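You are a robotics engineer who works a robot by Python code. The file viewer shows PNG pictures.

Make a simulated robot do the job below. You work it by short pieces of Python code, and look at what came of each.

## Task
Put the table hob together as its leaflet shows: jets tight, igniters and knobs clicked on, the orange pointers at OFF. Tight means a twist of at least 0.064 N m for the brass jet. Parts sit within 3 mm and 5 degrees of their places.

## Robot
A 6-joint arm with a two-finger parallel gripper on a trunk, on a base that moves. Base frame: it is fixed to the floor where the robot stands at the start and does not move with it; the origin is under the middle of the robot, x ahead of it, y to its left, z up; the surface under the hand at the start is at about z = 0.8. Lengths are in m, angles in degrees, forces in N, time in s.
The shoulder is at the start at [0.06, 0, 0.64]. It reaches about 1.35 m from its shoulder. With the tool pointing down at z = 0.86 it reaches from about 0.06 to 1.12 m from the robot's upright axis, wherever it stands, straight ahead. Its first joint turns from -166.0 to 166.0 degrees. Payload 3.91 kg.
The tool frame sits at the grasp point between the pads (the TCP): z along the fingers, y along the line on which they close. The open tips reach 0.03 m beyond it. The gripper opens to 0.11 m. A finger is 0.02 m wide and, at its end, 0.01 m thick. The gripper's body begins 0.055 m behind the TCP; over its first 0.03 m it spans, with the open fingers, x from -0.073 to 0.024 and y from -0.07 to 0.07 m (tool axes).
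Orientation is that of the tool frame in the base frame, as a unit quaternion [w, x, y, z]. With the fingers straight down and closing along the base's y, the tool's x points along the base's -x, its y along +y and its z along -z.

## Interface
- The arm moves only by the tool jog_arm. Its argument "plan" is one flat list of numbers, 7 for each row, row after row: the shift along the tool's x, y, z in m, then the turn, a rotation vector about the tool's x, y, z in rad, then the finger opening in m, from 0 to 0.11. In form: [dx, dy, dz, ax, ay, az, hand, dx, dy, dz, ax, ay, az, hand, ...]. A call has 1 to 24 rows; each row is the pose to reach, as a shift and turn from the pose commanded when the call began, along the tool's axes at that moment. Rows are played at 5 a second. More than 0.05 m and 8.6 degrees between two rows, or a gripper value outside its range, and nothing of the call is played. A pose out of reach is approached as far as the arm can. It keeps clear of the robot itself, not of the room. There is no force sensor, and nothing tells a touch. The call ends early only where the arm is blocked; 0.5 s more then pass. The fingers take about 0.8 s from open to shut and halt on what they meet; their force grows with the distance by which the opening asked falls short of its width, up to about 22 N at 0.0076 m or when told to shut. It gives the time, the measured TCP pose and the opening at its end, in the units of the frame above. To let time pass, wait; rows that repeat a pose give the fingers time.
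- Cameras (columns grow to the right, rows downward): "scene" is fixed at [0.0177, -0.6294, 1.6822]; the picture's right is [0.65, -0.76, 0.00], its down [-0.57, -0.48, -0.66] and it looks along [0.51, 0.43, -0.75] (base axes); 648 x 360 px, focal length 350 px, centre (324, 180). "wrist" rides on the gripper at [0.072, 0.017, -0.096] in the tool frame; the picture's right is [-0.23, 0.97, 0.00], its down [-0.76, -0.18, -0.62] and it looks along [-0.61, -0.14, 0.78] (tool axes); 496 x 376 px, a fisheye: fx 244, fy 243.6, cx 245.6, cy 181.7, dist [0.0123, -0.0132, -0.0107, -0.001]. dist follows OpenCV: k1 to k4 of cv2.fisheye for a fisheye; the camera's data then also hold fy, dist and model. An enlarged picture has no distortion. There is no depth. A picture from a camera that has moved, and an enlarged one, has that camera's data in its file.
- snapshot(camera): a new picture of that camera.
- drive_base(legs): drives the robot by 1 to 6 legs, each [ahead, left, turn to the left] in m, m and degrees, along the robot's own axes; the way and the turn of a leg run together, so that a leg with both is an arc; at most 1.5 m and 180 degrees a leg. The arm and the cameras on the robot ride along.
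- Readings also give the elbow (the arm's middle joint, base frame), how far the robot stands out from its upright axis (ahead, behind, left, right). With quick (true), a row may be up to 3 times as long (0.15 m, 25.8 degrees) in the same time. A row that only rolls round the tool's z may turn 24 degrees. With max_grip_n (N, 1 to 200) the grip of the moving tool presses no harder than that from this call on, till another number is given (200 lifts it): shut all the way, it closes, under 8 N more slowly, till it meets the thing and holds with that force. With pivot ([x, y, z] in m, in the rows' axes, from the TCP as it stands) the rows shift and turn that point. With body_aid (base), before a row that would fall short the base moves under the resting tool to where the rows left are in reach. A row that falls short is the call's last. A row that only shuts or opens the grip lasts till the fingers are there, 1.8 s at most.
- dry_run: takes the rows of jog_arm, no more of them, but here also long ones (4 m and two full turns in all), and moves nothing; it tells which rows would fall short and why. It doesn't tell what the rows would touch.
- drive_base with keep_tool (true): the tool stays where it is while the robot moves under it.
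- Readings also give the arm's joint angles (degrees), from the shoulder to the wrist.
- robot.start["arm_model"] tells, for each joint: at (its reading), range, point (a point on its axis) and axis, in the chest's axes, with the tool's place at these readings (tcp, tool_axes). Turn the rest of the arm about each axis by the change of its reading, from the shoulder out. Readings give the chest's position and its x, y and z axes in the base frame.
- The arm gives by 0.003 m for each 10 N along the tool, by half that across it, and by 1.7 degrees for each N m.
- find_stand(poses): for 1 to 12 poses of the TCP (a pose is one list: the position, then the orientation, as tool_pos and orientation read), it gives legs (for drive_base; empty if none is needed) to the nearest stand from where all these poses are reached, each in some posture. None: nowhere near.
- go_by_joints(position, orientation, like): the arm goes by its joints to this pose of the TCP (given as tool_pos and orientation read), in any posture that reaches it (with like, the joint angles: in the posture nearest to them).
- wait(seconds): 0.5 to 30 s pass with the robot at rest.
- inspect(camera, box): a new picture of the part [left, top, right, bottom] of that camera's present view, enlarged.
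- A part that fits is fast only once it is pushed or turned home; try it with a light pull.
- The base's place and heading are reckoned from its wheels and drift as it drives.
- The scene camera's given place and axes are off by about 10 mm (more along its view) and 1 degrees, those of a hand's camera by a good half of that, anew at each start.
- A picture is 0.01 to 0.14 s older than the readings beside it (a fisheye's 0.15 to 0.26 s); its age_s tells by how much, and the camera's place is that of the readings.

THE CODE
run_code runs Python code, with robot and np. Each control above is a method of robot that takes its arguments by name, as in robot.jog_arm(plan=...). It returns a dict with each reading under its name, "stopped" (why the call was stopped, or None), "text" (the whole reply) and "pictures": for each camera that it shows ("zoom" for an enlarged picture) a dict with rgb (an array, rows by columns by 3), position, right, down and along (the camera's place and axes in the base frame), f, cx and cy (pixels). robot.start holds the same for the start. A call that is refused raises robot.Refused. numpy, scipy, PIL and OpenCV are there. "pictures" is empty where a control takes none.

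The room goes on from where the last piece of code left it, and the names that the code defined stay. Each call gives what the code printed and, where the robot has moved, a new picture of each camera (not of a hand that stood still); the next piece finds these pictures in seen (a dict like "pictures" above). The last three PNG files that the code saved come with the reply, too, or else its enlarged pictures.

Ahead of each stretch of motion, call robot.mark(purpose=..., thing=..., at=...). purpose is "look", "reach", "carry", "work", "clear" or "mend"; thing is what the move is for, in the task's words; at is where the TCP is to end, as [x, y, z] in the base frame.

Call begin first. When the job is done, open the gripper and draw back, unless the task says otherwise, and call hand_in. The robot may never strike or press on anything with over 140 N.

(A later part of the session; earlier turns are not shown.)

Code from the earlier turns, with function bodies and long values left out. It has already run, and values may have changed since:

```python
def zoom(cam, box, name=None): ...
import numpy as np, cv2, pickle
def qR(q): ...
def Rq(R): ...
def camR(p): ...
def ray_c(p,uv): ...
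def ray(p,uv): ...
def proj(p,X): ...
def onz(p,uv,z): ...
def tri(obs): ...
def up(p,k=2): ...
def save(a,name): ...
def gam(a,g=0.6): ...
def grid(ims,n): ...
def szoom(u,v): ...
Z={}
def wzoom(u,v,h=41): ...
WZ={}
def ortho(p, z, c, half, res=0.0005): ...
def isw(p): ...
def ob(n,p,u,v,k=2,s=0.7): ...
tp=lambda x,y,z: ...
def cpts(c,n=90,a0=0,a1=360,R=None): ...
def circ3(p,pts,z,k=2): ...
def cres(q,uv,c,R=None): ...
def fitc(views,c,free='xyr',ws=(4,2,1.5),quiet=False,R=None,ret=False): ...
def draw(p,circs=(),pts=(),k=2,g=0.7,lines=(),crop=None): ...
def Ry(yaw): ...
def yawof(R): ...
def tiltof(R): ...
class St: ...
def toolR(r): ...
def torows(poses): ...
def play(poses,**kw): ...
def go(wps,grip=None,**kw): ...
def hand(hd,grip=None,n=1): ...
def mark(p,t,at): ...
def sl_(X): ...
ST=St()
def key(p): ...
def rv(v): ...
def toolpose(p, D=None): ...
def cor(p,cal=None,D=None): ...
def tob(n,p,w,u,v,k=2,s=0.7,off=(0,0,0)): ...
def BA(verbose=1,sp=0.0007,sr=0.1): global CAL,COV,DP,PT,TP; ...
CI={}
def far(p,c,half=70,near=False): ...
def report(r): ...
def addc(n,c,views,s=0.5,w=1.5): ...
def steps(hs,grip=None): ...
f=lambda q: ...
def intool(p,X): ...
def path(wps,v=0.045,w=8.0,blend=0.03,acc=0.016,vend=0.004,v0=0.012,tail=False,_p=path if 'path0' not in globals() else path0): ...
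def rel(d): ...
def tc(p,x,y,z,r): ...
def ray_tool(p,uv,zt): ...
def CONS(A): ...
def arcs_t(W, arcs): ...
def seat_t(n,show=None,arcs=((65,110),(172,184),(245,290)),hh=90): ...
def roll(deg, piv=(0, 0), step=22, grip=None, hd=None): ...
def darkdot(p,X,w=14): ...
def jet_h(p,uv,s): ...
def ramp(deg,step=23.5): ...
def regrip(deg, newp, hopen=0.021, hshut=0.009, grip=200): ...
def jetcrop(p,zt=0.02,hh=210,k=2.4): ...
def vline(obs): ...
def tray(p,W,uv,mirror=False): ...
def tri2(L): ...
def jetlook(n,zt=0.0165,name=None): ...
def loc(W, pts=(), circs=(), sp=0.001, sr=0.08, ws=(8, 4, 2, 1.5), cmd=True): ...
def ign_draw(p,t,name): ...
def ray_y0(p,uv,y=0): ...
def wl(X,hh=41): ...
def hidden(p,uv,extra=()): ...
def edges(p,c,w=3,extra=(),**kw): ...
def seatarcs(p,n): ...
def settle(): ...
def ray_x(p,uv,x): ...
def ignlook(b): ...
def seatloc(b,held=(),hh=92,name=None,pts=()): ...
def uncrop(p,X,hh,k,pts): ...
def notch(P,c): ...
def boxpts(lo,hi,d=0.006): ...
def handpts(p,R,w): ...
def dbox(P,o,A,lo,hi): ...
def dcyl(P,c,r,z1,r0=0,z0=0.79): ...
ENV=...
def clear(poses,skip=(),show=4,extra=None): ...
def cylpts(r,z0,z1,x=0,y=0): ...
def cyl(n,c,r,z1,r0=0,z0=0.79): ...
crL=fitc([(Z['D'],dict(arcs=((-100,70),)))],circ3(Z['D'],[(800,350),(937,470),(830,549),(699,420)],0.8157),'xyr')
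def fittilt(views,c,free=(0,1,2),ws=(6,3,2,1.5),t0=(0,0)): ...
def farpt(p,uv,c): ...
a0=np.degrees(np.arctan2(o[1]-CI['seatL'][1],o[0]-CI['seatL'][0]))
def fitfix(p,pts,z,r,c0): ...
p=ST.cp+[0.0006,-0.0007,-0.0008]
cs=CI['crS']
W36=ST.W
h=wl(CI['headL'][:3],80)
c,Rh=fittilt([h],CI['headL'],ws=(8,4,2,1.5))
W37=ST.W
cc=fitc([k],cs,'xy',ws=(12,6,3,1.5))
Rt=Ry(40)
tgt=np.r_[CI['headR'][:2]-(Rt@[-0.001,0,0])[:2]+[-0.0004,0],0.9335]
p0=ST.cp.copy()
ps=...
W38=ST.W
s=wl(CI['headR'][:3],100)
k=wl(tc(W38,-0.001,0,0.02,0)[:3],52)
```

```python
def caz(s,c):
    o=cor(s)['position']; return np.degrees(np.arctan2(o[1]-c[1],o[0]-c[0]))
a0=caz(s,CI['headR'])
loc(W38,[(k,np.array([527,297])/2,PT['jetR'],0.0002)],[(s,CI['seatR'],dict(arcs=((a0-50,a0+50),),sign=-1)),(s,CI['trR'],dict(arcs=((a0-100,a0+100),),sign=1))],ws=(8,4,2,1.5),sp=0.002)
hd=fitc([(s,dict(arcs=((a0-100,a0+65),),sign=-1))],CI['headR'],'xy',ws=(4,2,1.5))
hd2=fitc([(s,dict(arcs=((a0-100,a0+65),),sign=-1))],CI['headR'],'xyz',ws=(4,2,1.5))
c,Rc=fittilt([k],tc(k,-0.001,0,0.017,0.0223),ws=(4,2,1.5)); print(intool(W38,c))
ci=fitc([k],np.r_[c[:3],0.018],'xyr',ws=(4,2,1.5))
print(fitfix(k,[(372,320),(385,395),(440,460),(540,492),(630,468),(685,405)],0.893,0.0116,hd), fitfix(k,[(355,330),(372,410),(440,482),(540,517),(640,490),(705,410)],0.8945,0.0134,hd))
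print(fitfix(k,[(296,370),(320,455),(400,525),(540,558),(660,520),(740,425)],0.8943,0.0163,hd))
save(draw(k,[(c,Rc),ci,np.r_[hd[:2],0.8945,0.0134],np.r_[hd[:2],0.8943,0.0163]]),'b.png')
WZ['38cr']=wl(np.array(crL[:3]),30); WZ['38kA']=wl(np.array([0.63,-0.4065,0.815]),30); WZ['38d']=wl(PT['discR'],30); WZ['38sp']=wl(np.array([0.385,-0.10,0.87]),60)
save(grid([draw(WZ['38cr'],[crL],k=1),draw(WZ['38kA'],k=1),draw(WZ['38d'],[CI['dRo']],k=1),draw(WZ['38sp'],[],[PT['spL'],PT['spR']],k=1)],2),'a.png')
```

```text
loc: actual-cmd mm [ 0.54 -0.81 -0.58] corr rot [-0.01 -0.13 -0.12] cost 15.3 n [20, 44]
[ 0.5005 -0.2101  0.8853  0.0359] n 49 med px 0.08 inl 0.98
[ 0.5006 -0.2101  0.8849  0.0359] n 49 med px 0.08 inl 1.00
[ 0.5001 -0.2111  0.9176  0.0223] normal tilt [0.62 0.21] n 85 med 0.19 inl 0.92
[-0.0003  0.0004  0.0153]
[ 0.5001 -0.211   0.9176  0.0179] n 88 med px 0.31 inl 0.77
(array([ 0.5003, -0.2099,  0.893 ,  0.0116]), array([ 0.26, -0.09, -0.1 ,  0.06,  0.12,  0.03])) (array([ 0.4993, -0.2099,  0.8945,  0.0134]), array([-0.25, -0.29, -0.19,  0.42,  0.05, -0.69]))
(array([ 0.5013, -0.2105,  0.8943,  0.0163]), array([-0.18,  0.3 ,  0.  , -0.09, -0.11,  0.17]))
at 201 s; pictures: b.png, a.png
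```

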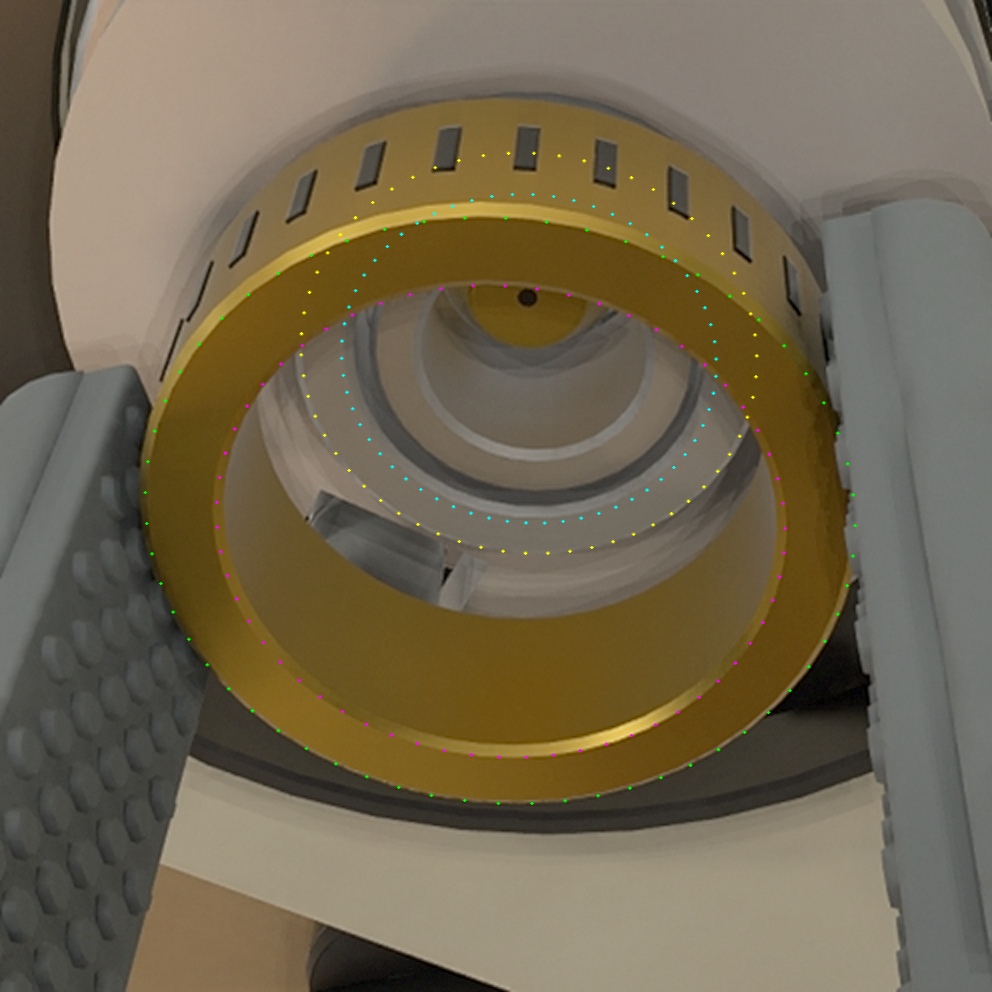

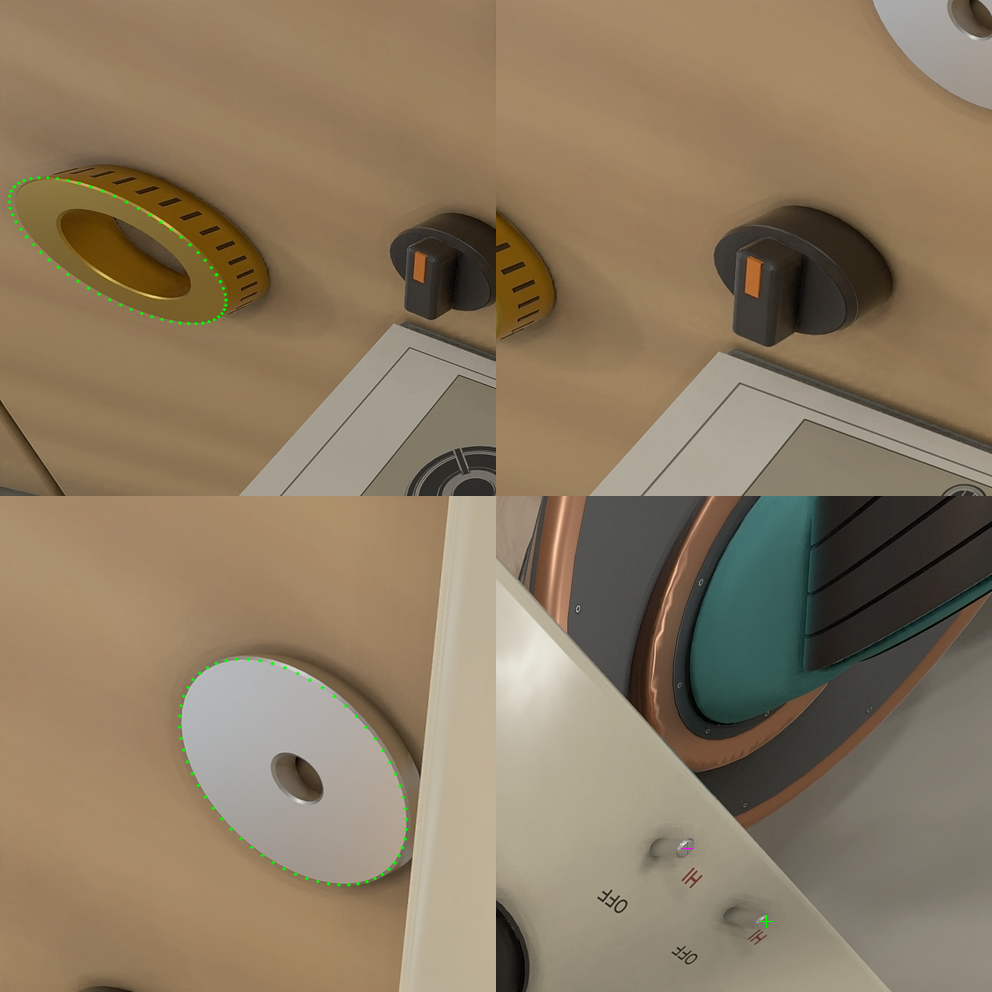

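```python
CI['headR']=np.array([0.5006,-0.2101,0.8851,0.0359])
ct=np.array([-0.0017,0.0001,0.0175]); cw=tc(k,*ct,0.0227); print(cw)
d=CI['headR'][:2]-cw[:2]; print(d)
b=ST.cp+np.r_[d,0]
play([(b+[0,0,dz],ST.cR,ST.h) for dz in (-0.001,-0.004,-0.0065,-0.0078,-0.008)])
def lochead(bn,hh=104,seatarc=50,pts=()):
    W=ST.W; s=wl(CI['head'+bn][:3],hh); a0=caz(s,CI['head'+bn])
    loc(W,list(pts),[(s,CI['seat'+bn],dict(arcs=((a0-seatarc,a0+seatarc),),sign=-1)),(s,CI['head'+bn],dict(arcs=((a0-85,a0+55),),sign=-1)),(s,CI['tr'+bn],dict(arcs=((a0-100,a0+100),),sign=1))],ws=(8,4,2,1.5),sp=0.002)
    return s
s=lochead('R'); W39=ST.W; k=wl(tc(W39,*ct,0)[:3],52)
c,Rc=fittilt([k],tc(k,*ct,0.0227),ws=(4,2,1.5)); print(intool(W39,c))
save(draw(k,[(c,Rc),np.r_[CI['headR'][:2],0.8943,0.0163]],[PT['jetR']]),'b.png')
```

```text
[ 0.5014 -0.2104  0.9154  0.0227]
[-0.0008  0.0003]
t 202.1 cam-pos [ 0.4982 -0.2104  0.9258] -cmd [-0.6  0.1  0.3] read-cmd [-0.3  0.7  0.9] yaw 40.17 rot err [0.01 0.27 0.17] w 0.0455 j7 -65.7 stopped None
loc: actual-cmd mm [ 0.19 -0.6   0.55] corr rot [ 0.04 -0.11 -0.11] cost 15.3 n [19, 42, 46]
[ 0.5008 -0.21    0.9079  0.0227] normal tilt [ 0.26 -0.31] n 83 med 0.13 inl 0.90
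[-0.002  -0.0003  0.0182]
at 202 s; pictures: scene, wrist, b.png
```

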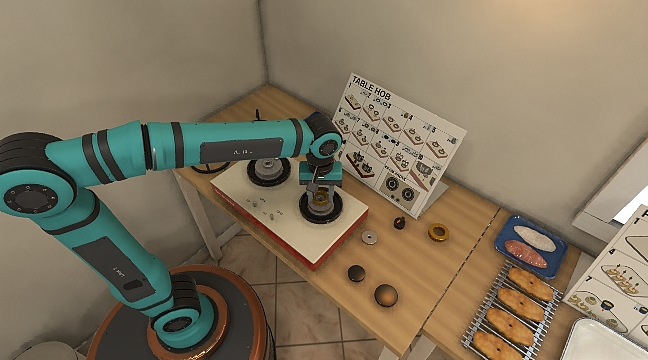

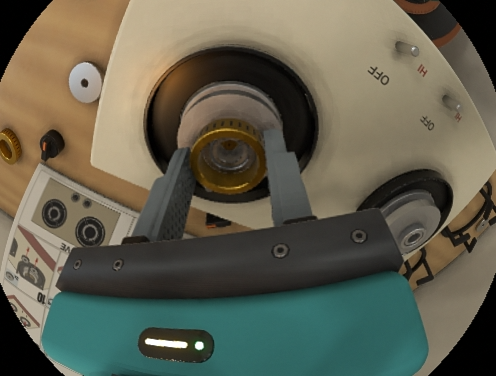

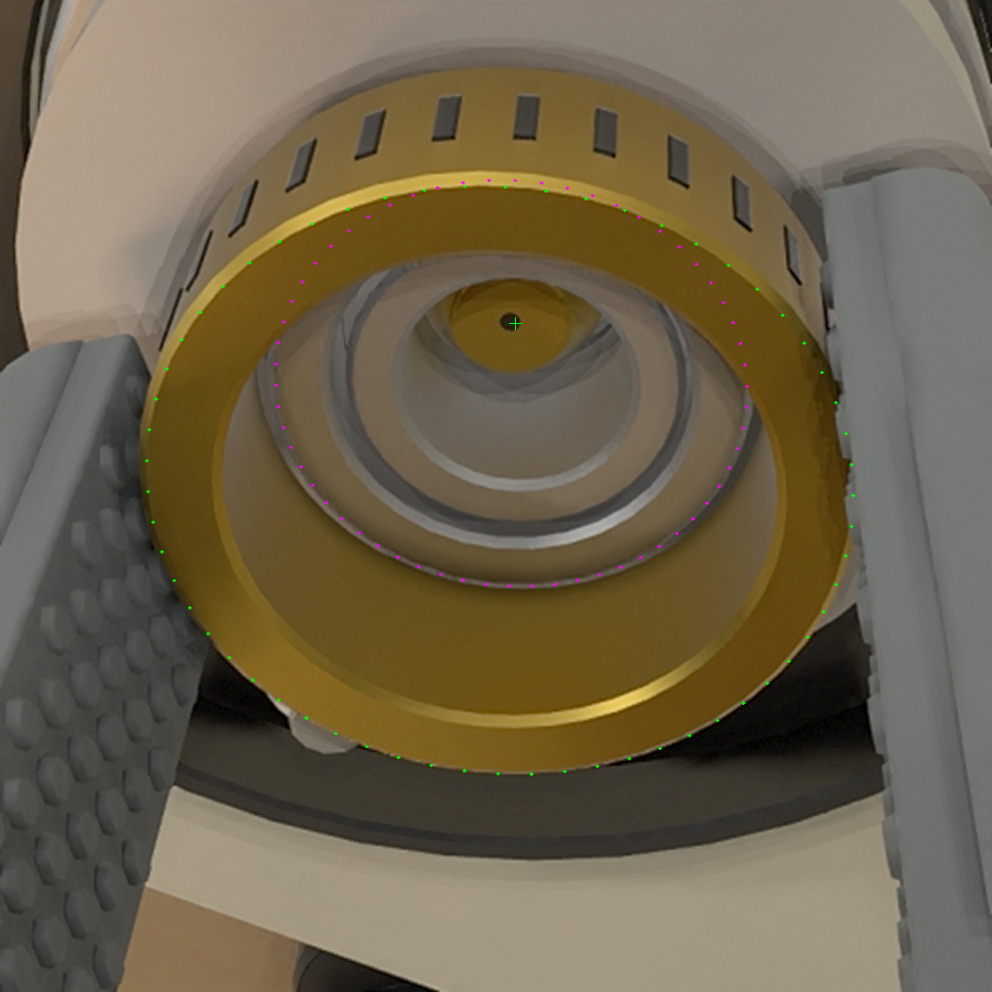

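```python
b=ST.cp.copy()
play([(b+[0,0,dz],ST.cR,ST.h) for dz in (-0.003,-0.0058,-0.0068,-0.007)])
p=ST.cp.copy()
mark('clear','small brass crown',p+[0,0,0.035])
hand(0.056)
s=lochead('R'); W40=ST.W; k=wl(np.r_[CI['headR'][:2],0.899],52)
c,Rc=fittilt([k],np.r_[CI['headR'][:2],0.9011,0.0227],ws=(8,4,2,1.5))
save(draw(k,[(c,Rc),np.r_[CI['headR'][:2],0.8943,0.0163]],[PT['jetR']]),'b.png')
cyl('crR',c[:2],0.023,0.9012)
print(crL)
for y in (-20,-10,0,10):
    print(y,end=' '); clear([(np.r_[crL[:2],z],Ry(y),0.072) for z in (0.8325,0.87,0.91,0.95)],skip=('table','crownL'))
```

```text
t 203.1 cam-pos [ 0.499  -0.2108  0.9179] -cmd [ 0.2 -0.3 -0.6] read-cmd [-1.6 -0.8  0.6] yaw 40.17 rot err [0.05 0.32 0.17] w 0.0455 j7 -65.8 stopped None
t 203.7 cam-pos [ 0.4989 -0.2115  0.9173] -cmd [ 0.  -1.  -1.2] read-cmd [-0.4  0.1 -0.5] yaw 40.16 rot err [ 0.38 -0.06  0.16] w 0.0564 j7 -66.1 stopped None
loc: actual-cmd mm [ 0.82 -0.96 -1.06] corr rot [-0.18  0.08 -0.1 ] cost 16.3 n [20, 35, 46]
[ 0.5009 -0.2098  0.8989  0.0227] normal tilt [-0.1  0.3] n 106 med 0.13 inl 0.93
[ 0.6819 -0.5134  0.8157  0.0291]
-20 fingers-leaflet 22 mm @0; body-leaflet 25 mm @0; housing-leaflet 49 mm @0; fingers-knobA 54 mm @0
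-10 body-leaflet 22 mm @0; fingers-leaflet 23 mm @0; housing-leaflet 36 mm @0; fingers-knobA 47 mm @0
0 housing-leaflet 20 mm @1; fingers-leaflet 22 mm @0; body-leaflet 23 mm @0; fingers-knobA 41 mm @0
10 housing-leaflet 1 mm @1; fingers-leaflet 23 mm @0; body-leaflet 30 mm @0; fingers-knobA 37 mm @0
at 204 s; pictures: scene, wrist, b.png
```

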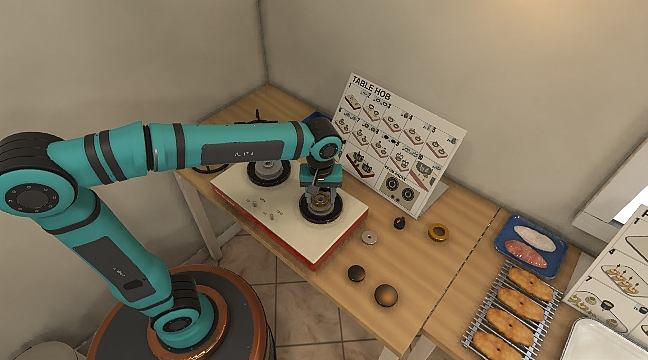

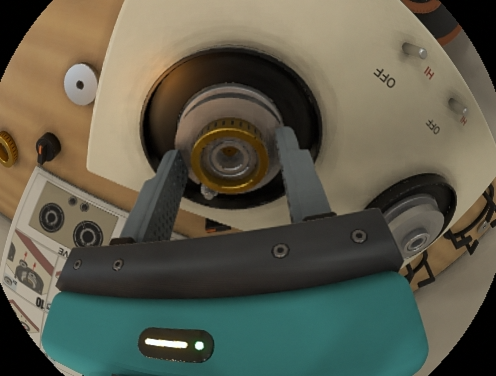

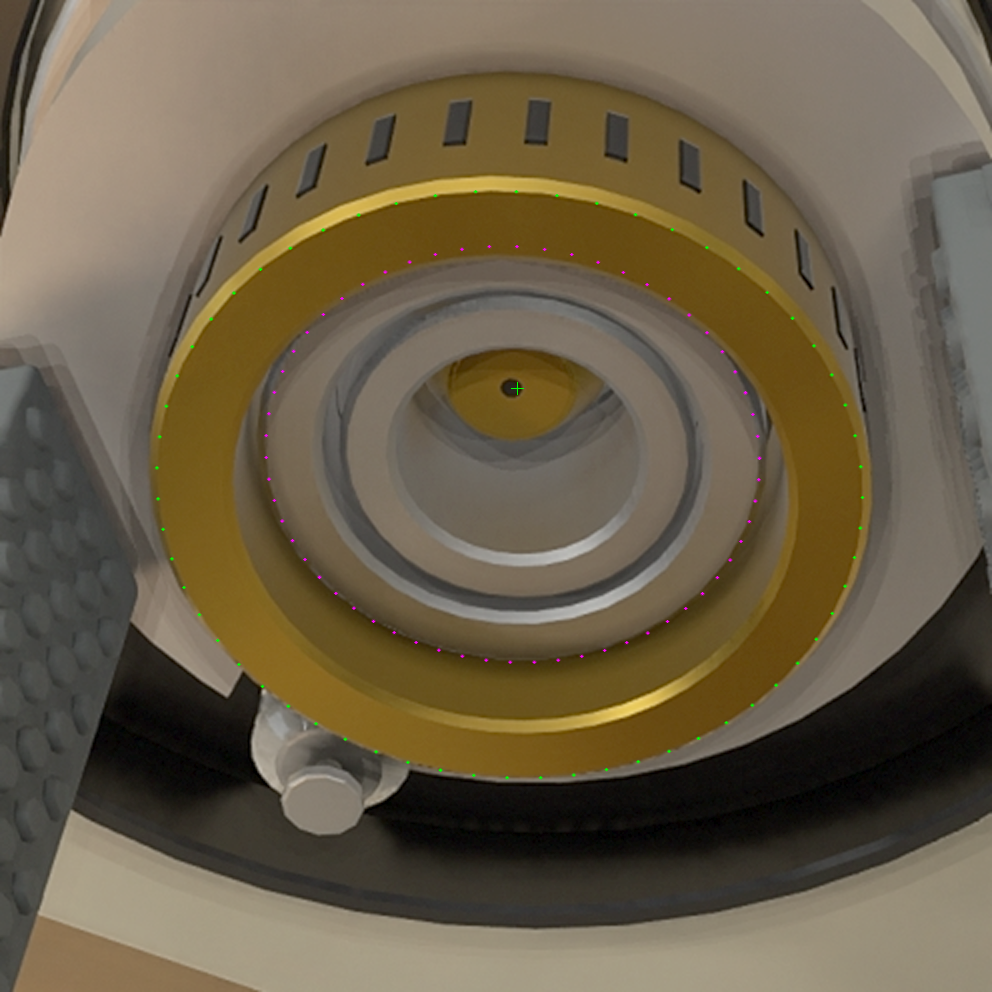

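```python
CI['crR']=np.array([0.5007,-0.2100,0.9008,0.0224])
zc=sl_(np.array(crL[:3]))
c1=fitc([zc],crL,'xy',ws=(4,2,1.5)); c2=fitc([WZ['38cr']],crL,'xy',ws=(6,3,1.5))
cg=(c1+c2)/2
mark('reach','large brass crown',[cg[0],cg[1],0.8325])
ps=path([(p+[0,0,0.035],None,0.056),([0.545,-0.36,0.955],10,0.076),([0.63,-0.505,0.93],-20,0.076),([cg[0],cg[1],0.895],-20,0.076),([cg[0],cg[1],0.855],-20,0.076),([cg[0],cg[1],0.8325],-20,0.076,0.014)],v=0.045,w=8,blend=0.035,tail=True)
print(len(ps)); m=clear(ps[2:],skip=('table','crownL'),show=5)
if m>0.012:
    play(ps)
    W41=ST.W; k=wl(cg[:3],60); cc=fitc([k],cg,'xy',ws=(12,6,3,1.5)); print(intool(W41,cc))
    save(draw(k,[cc]),'a.png')
    WZ['41kA']=wl(np.array([0.63,-0.4065,0.815]),34); WZ['41cap']=wl(np.array([0.42,-0.45,0.805]),40)
    save(draw(WZ['41kA']),'b.png'); save(draw(WZ['41cap']),'c.png')
```

```text
[ 0.6821 -0.5134  0.8157  0.0291] n 101 med px 0.21 inl 0.87
[ 0.681  -0.5121  0.8157  0.0291] n 120 med px 0.12 inl 1.00
16
fingers-leaflet 19 mm @13; fingers-crR 23 mm @0; body-leaflet 24 mm @13; fingers-hubR 29 mm @0; fingers-tubeR 31 mm @0
t 207.8 cam-pos [ 0.6801 -0.5133  0.83  ] -cmd [-1.4 -0.5 -2.5] read-cmd [-2.8  0.5 -0.2] yaw -20.01 rot err [-0.05 -0.18 -0.01] w 0.0763 j7 -19.5 stopped None
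[ 0.6821 -0.5117  0.8157  0.0291] n 60 med px 0.50 inl 0.63
[-0.0012  0.0022  0.0143]
at 208 s; pictures: scene, wrist, a.png, b.png, c.png
```

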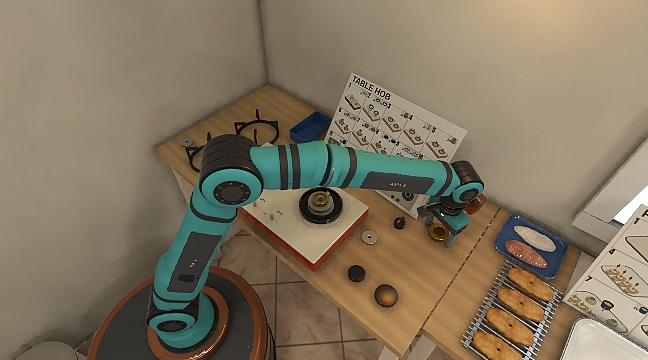

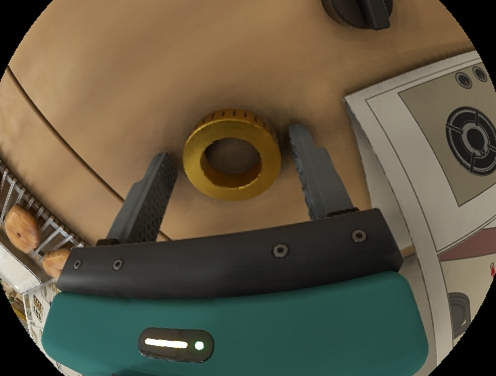

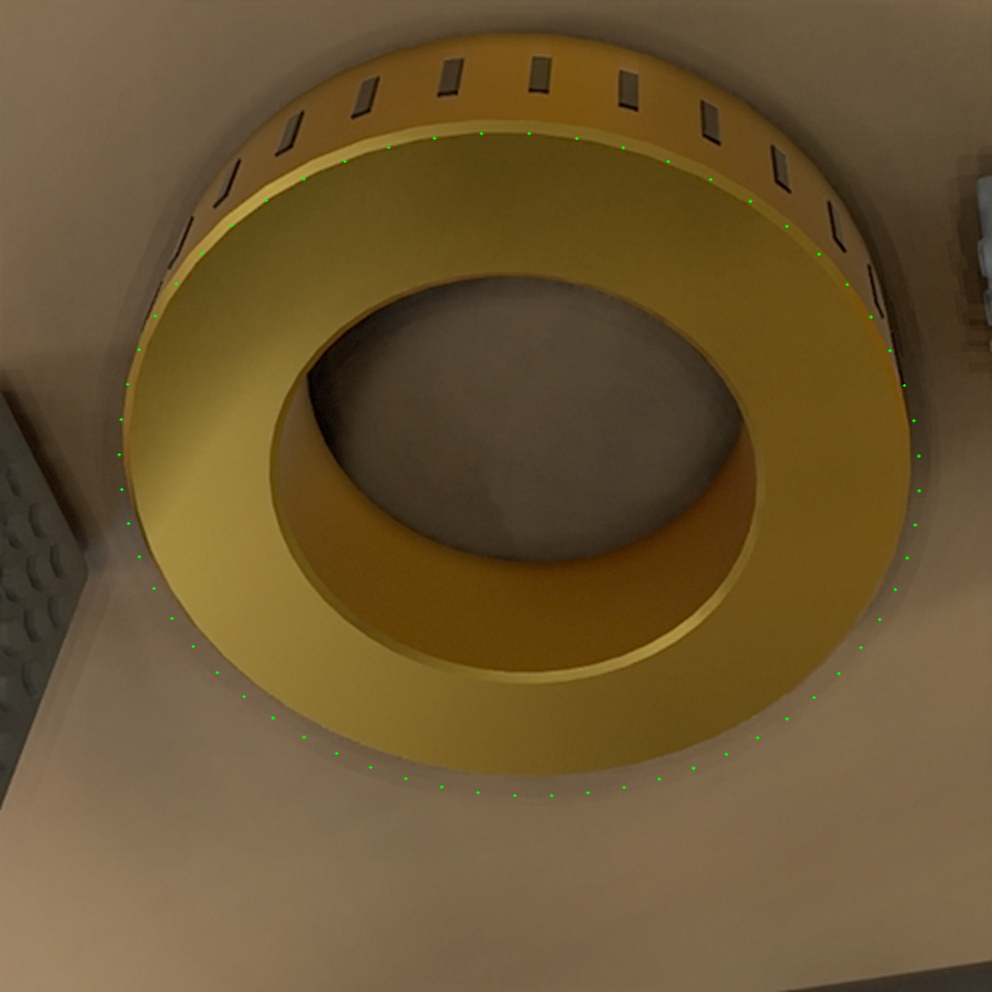

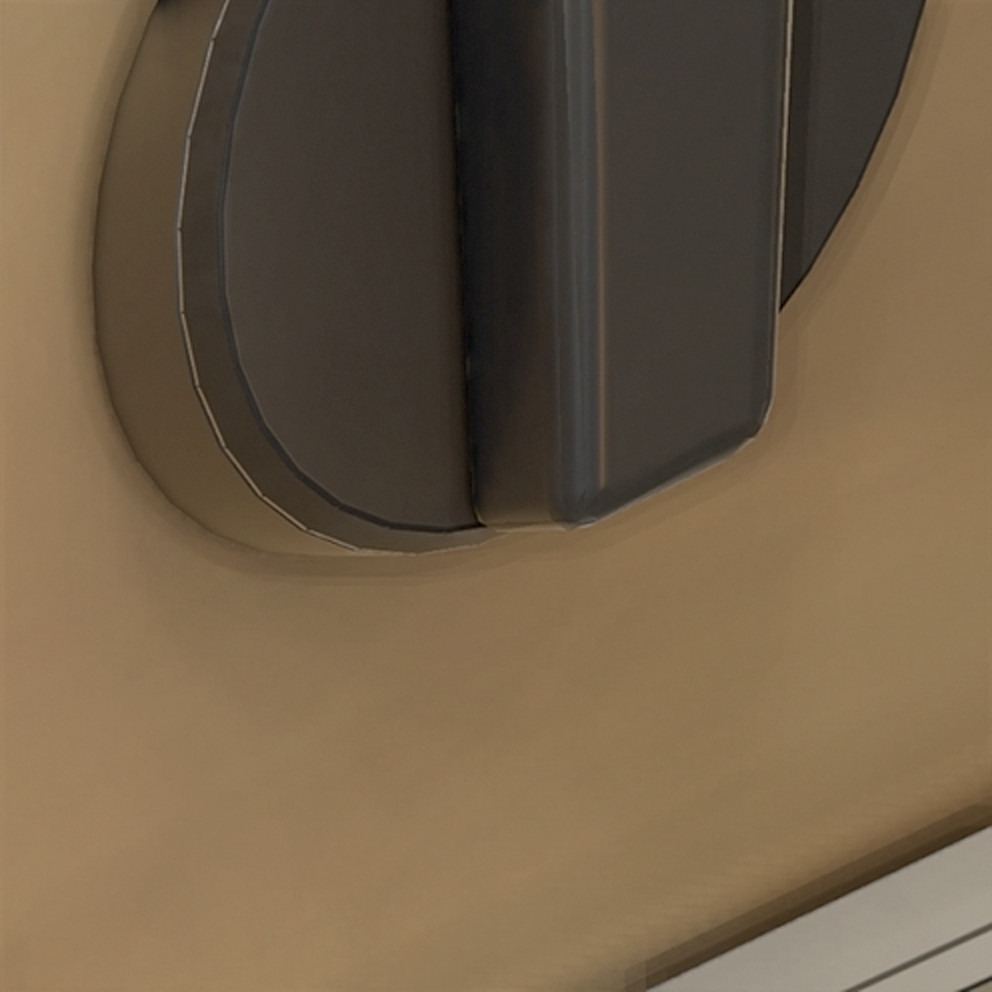

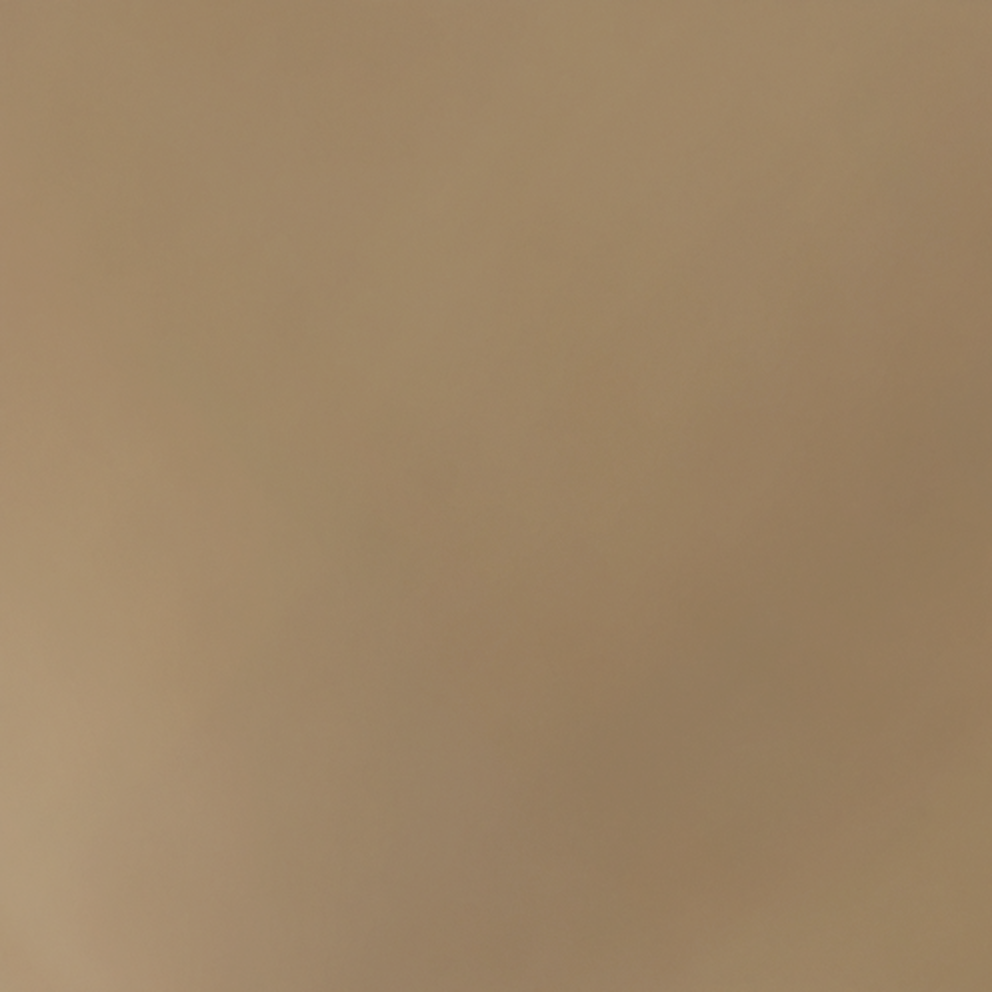

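```python
cc=fitc([k],np.r_[cc[:2],0.8135,0.0284],'xyz',ws=(12,6,3,1.5)); print(intool(W41,cc))
hand(0.0533); print(ST.w)
ENV.pop('crownL')
Rt=Ry(-20); tgt=np.r_[CI['headL'][:2]-(Rt@[-0.001,0,0])[:2]+[-0.0004,0],0.9335]
mark('carry','large brass crown',[tgt[0],tgt[1],0.9185])
p0=ST.cp.copy()
ps=path([(p0+[0,0,0.055],None,None),([0.60,-0.49,0.935],None,None),([0.535,-0.28,0.965],None,None),(tgt+[0,-0.01,0.025],None,None),(tgt,None,None,0.012)],v=0.045,blend=0.04,tail=True)
print(len(ps)); m=clear([(a,b,0.058) for a,b,_ in ps[:-3]],skip=('table',),extra=cylpts(0.029,0.017,0.034),show=4)
assert m>0.01
play(ps); settle()
W42=ST.W; s=lochead('L',116); k=wl(tc(W42,-0.001,0,0.02,0)[:3],62)
c,Rc=fittilt([k],tc(k,-0.001,0,0.017,0.0285),ws=(10,6,4,2,1.5)); print(intool(W42,c))
save(draw(s,[CI['headL'],CI['trL'],CI['seatL']],[np.r_[PT['pinL'][:2],0.8975]]),'a.png'); save(draw(k,[(c,Rc),np.r_[CI['headL'][:2],0.8943,0.0163]],[PT['jetL']]),'b.png')
```

```text
[ 0.682  -0.512   0.8139  0.0284] n 107 med px 0.16 inl 0.94
[-0.0012  0.0019  0.0162]
t 208.6 cam-pos [ 0.6803 -0.5136  0.8314] -cmd [-1.3 -0.9 -1.1] read-cmd [-1.1  0.  -1.1] yaw -20.04 rot err [ 0.09 -0.04 -0.04] w 0.0575 j7 -19.5 stopped None
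0.0575
20
held-ignL 21 mm @16; held-hubL 23 mm @16; held-tubeL 25 mm @16; body-leaflet 27 mm @0
t 213.9 cam-pos [0.5026 0.0106 0.9348] -cmd [0.4 0.5 1.3] read-cmd [-0.4 -0.6  0.3] yaw -20.01 rot err [ 0.03 -0.04 -0.01] w 0.0575 j7 21.5 stopped None
t 214.4 cam-pos [0.5021 0.0108 0.9346] -cmd [-0.   0.7  1.1] read-cmd [-0.8 -0.4  0.1] yaw -20.01 rot err [ 0.02 -0.05 -0.01] w 0.0575 j7 21.6 stopped None
loc: actual-cmd mm [ 0.91 -0.25 -1.2 ] corr rot [-0.08  0.   -0.02] cost 20.8 n [31, 40, 66]
[0.505  0.0091 0.9157 0.0285] normal tilt [-0.26 -0.02] n 92 med 0.19 inl 0.83
[-0.0021 -0.0001  0.0166]
at 214 s; pictures: scene, wrist, a.png, b.png
```

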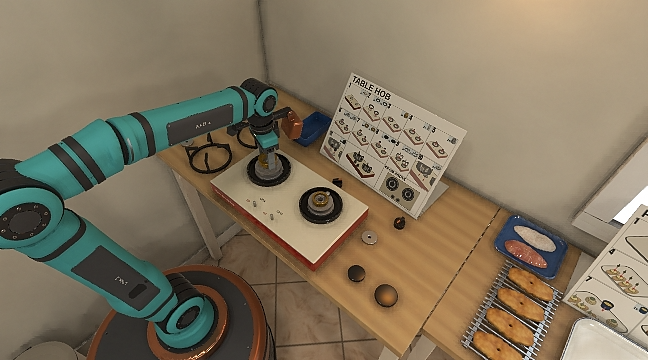

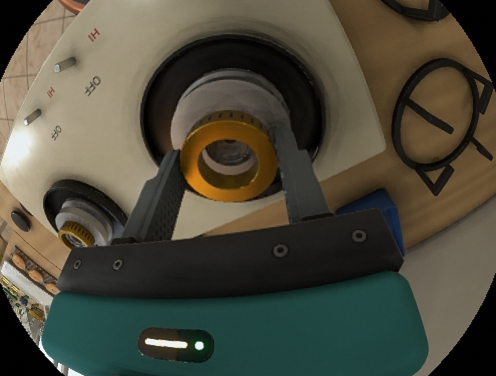

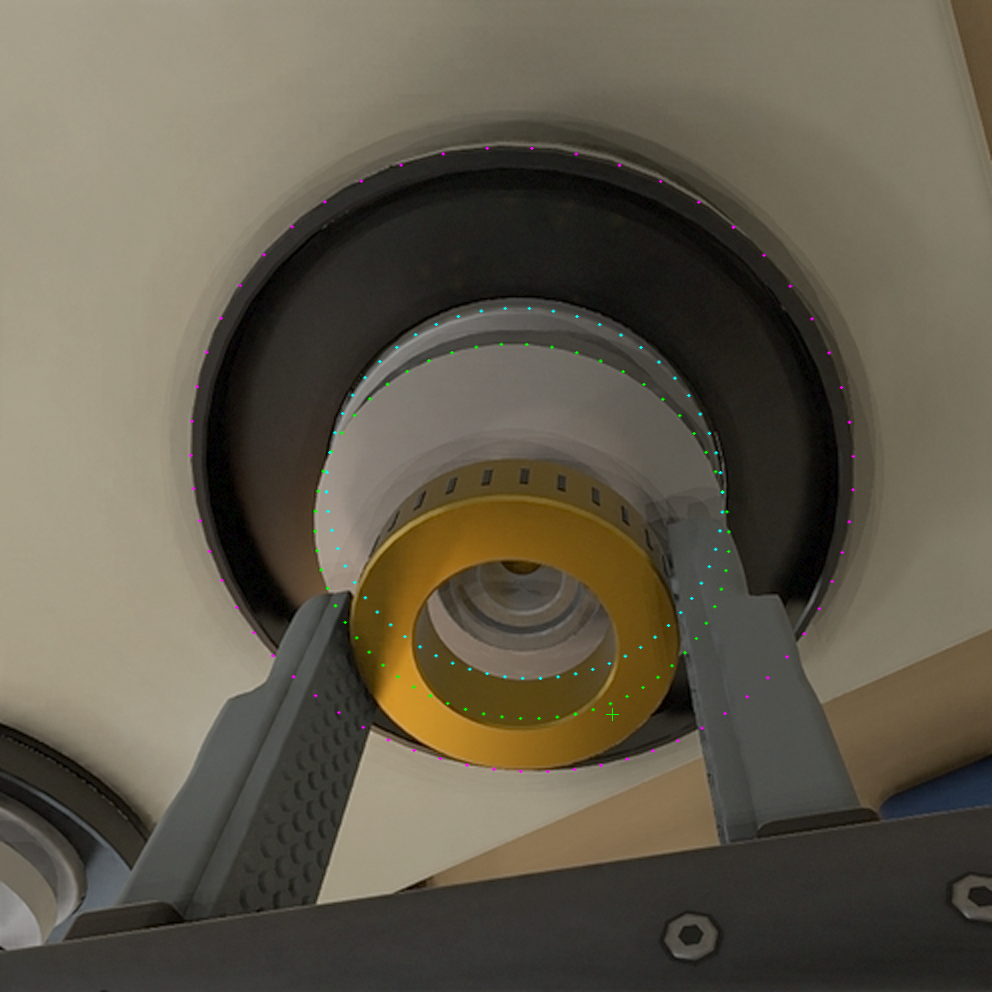

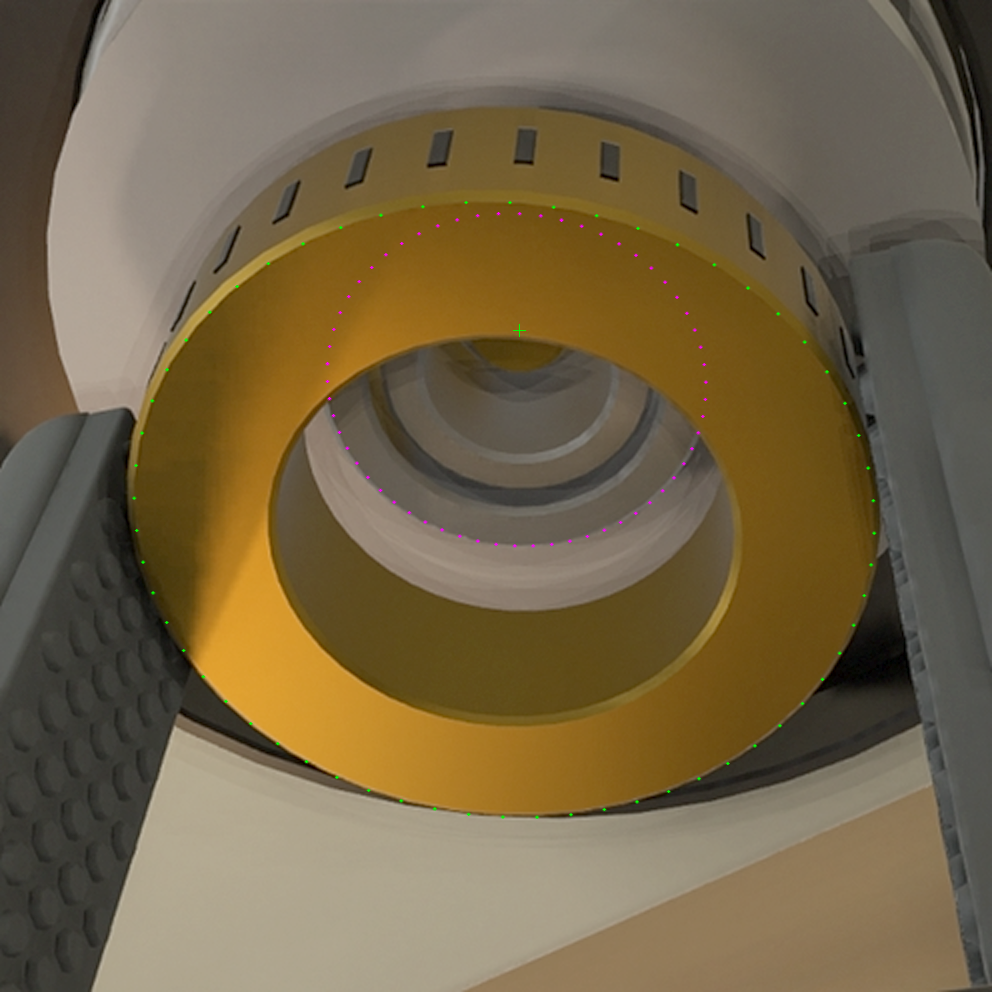

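```python
WZ['42l']=wl(np.array([0.6446,0.2255,0.83]),76); WZ['42sp']=wl(np.array([0.385,-0.10,0.87]),56)
ci=fitc([k],np.r_[c[:3],0.018],'xyr',ws=(4,2,1.5))
ct=np.array([-0.0018,0.0,0.0163]); cw=tc(k,*ct,0.0284); print(cw)
d=CI['headL'][:2]-cw[:2]; print(d)
b=ST.cp+np.r_[d,0]
play([(b+[0,0,dz],ST.cR,ST.h) for dz in (-0.0007,-0.0035,-0.006,-0.0073,-0.0075)])
s=lochead('L',120); W43=ST.W; k=wl(tc(W43,*ct,0)[:3],62)
c,Rc=fittilt([k],tc(k,*ct,0.0284),ws=(4,2,1.5)); print(intool(W43,c))
save(draw(k,[(c,Rc),np.r_[CI['headL'][:2],0.8943,0.0163]],[PT['jetL']]),'b.png')
```

```text
[0.5049 0.0091 0.9157 0.0183] n 110 med px 0.11 inl 0.93
[0.5048 0.0093 0.916  0.0284]
[-0.0013  0.0005]
t 215.7 cam-pos [0.5003 0.0104 0.9263] -cmd [-0.6 -0.3  0.3] read-cmd [-1.1  1.4  1. ] yaw -19.98 rot err [-0.13 -0.03  0.02] w 0.0575 j7 21.7 stopped None
loc: actual-cmd mm [ 0.39  0.31 -0.11] corr rot [ 0.04 -0.02 -0.04] cost 20.3 n [32, 38, 66]
[0.5027 0.0108 0.9105 0.0284] normal tilt [ 0.56 -0.3 ] n 92 med 0.19 inl 0.88
[-0.0014  0.0003  0.0154]
at 216 s; pictures: scene, wrist, b.png
```

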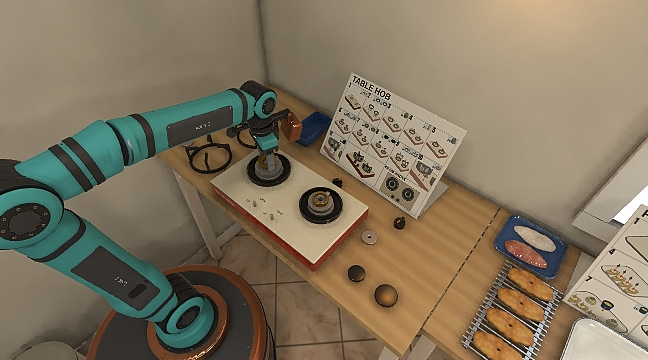

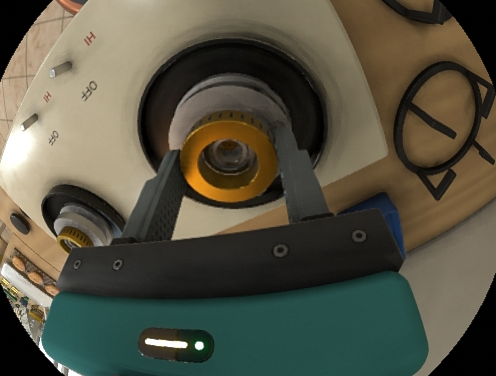

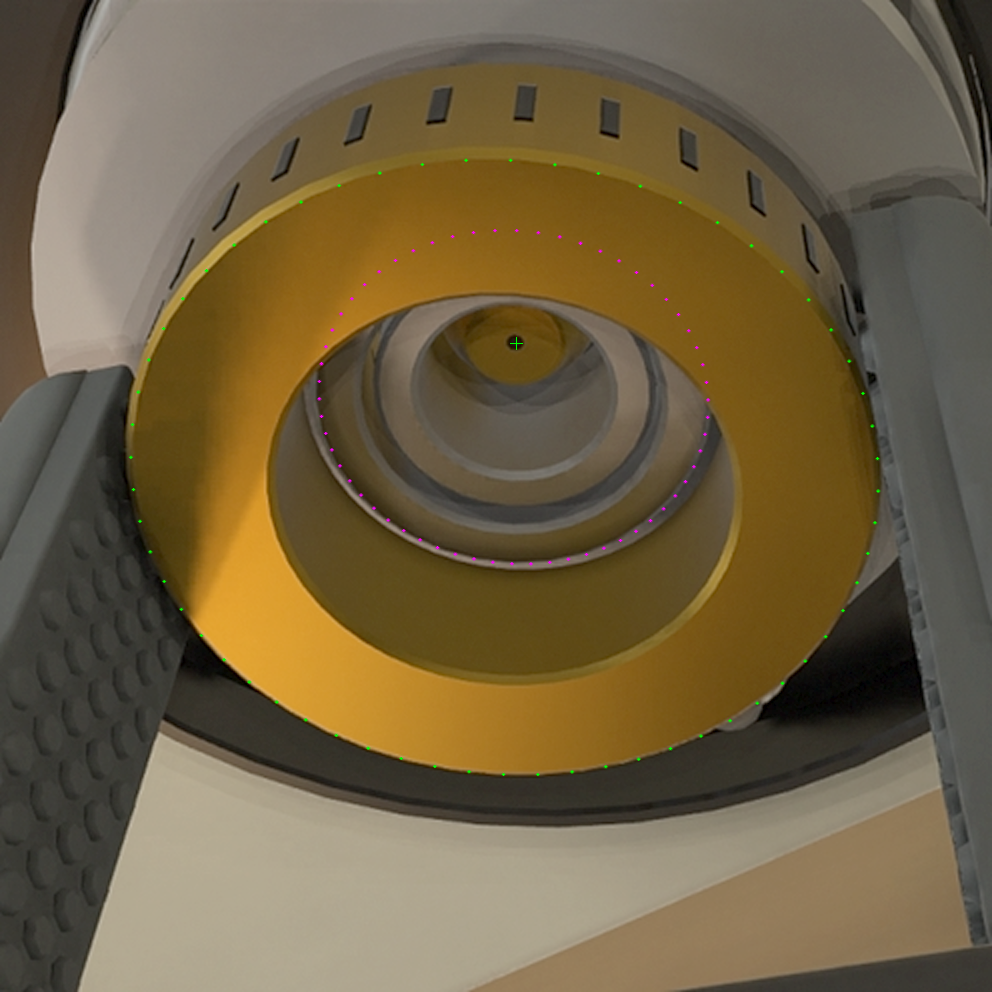

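```python
settle()
s=lochead('L',120); W44=ST.W; k=wl(tc(W44,*ct,0)[:3],62)
c,Rc=fittilt([k],tc(k,*ct,0.0284),ws=(4,2,1.5)); print(intool(W44,c))
ci=fitc([k],tc(k,*ct,0.0182),'xyr',ws=(4,2,1.5)); print(intool(W44,ci))
t=wl(np.r_[CI['headL'][:2],0.897],32)
save(draw(t,[np.r_[CI['headL'][:2],0.8943,0.0163],np.r_[ci[:2],ci[2]-0.0155,0.0176]],[PT['jetL']]),'b.png')
```

```text
t 216.2 cam-pos [0.5006 0.0099 0.9259] -cmd [-0.3 -0.8 -0.1] read-cmd [0.  1.6 0.3] yaw -19.98 rot err [-0.12  0.    0.02] w 0.0575 j7 21.6 stopped None
loc: actual-cmd mm [ 0.63 -0.32 -0.54] corr rot [ 0.03 -0.04 -0.03] cost 19.9 n [32, 39, 66]
[0.5029 0.0102 0.9101 0.0284] normal tilt [ 0.65 -0.28] n 91 med 0.18 inl 0.90
[-0.0013  0.0003  0.0153]
[0.5032 0.0097 0.9092 0.0182] n 104 med px 0.18 inl 0.78
[-0.0018 -0.      0.0163]
at 216 s; pictures: scene, wrist, b.png
```

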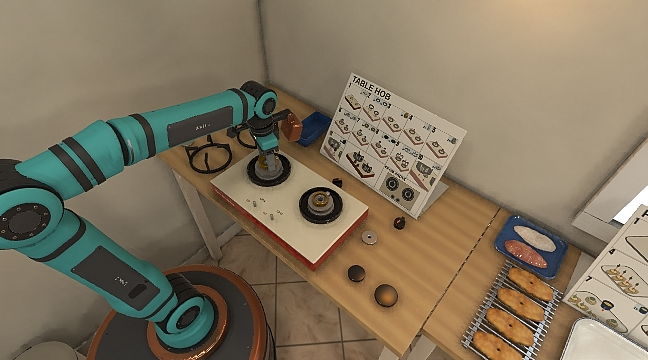

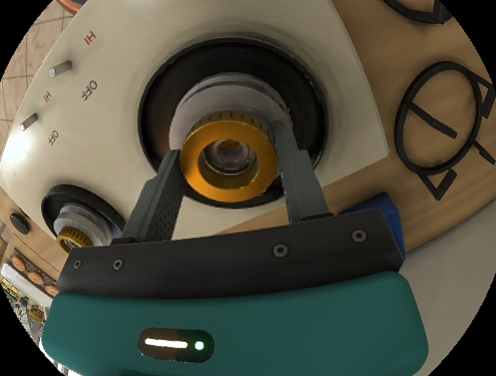

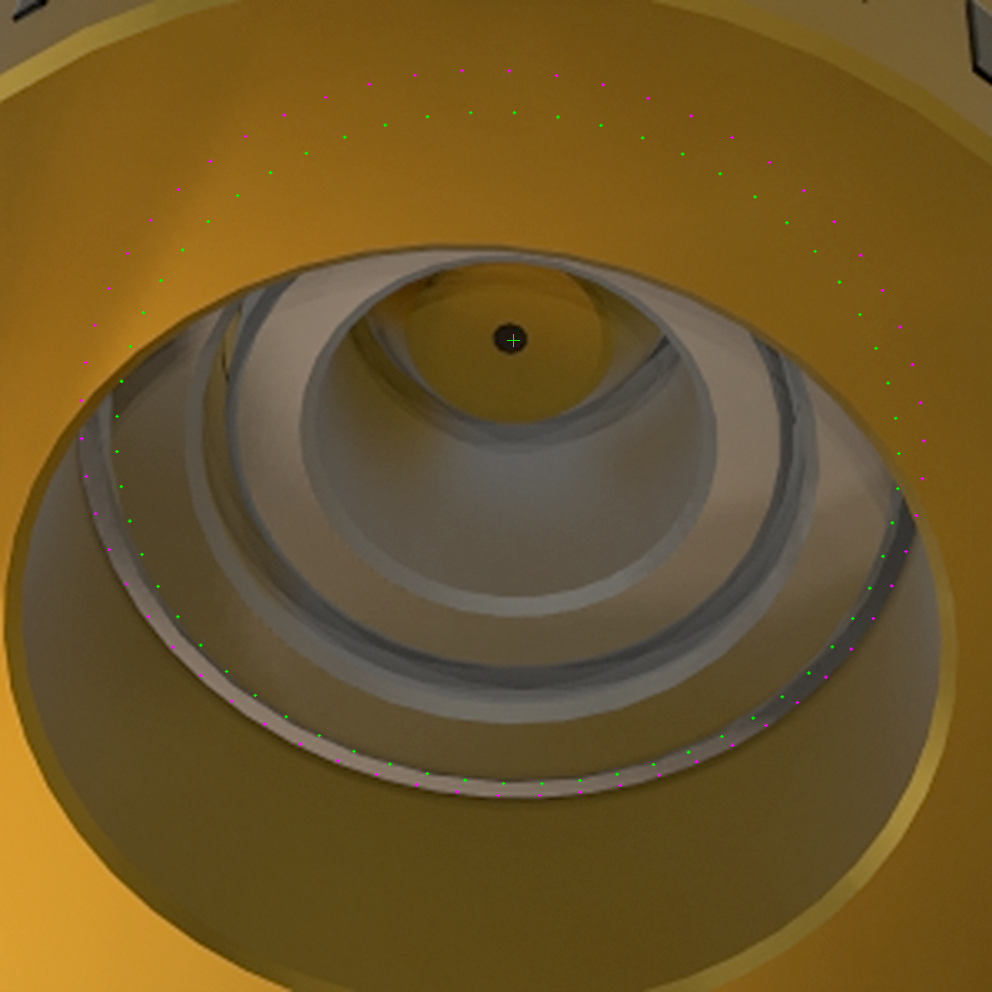

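```python
b=ST.cp+[0.0002,0,0]
play([(b+[0,0,dz],ST.cR,ST.h) for dz in (-0.003,-0.006,-0.0079,-0.0083)])
p=ST.cp.copy()
mark('clear','large brass crown',p+[0,0,0.035])
hand(0.068)
s=lochead('L',122); W45=ST.W; k=wl(np.r_[CI['headL'][:2],0.899],62)
c,Rc=fittilt([k],np.r_[CI['headL'][:2],0.9011,0.0284],ws=(8,4,2,1.5))
ci=fitc([k],np.r_[c[:3],0.0182],'xyz',ws=(4,2,1.5))
save(draw(k,[(c,Rc),np.r_[CI['headL'][:2],0.8943,0.0163]],[PT['jetL']]),'b.png')
cyl('crL',c[:2],0.029,0.9012)
zz=Z['cap32']; save(draw(zz,k=2),'a.png')
WZ['45cap']=wl(np.array([0.42,-0.45,0.805]),22); save(draw(WZ['45cap']),'c.png')
```

```text
t 217.3 cam-pos [0.5004 0.0103 0.9181] -cmd [-0.7 -0.4  0.4] read-cmd [-0.6  0.4 -1.5] yaw -20.10 rot err [-0.07 -0.02 -0.1 ] w 0.0575 j7 21.7 stopped None
t 217.9 cam-pos [0.5007 0.0105 0.9181] -cmd [-0.4 -0.2  0.4] read-cmd [-1.6  1.1  0.1] yaw -20.15 rot err [-0.02  0.02 -0.15] w 0.0678 j7 21.6 stopped None
loc: actual-cmd mm [ 0.69 -0.67 -0.33] corr rot [0.01 0.19 0.05] cost 19.2 n [25, 35, 64]
[0.5021 0.0107 0.9025 0.0284] normal tilt [ 0.06 -0.08] n 108 med 0.16 inl 0.87
[0.5031 0.0099 0.9013 0.0182] n 97 med px 0.09 inl 0.99
at 218 s; pictures: scene, wrist, b.png, a.png, c.png
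```

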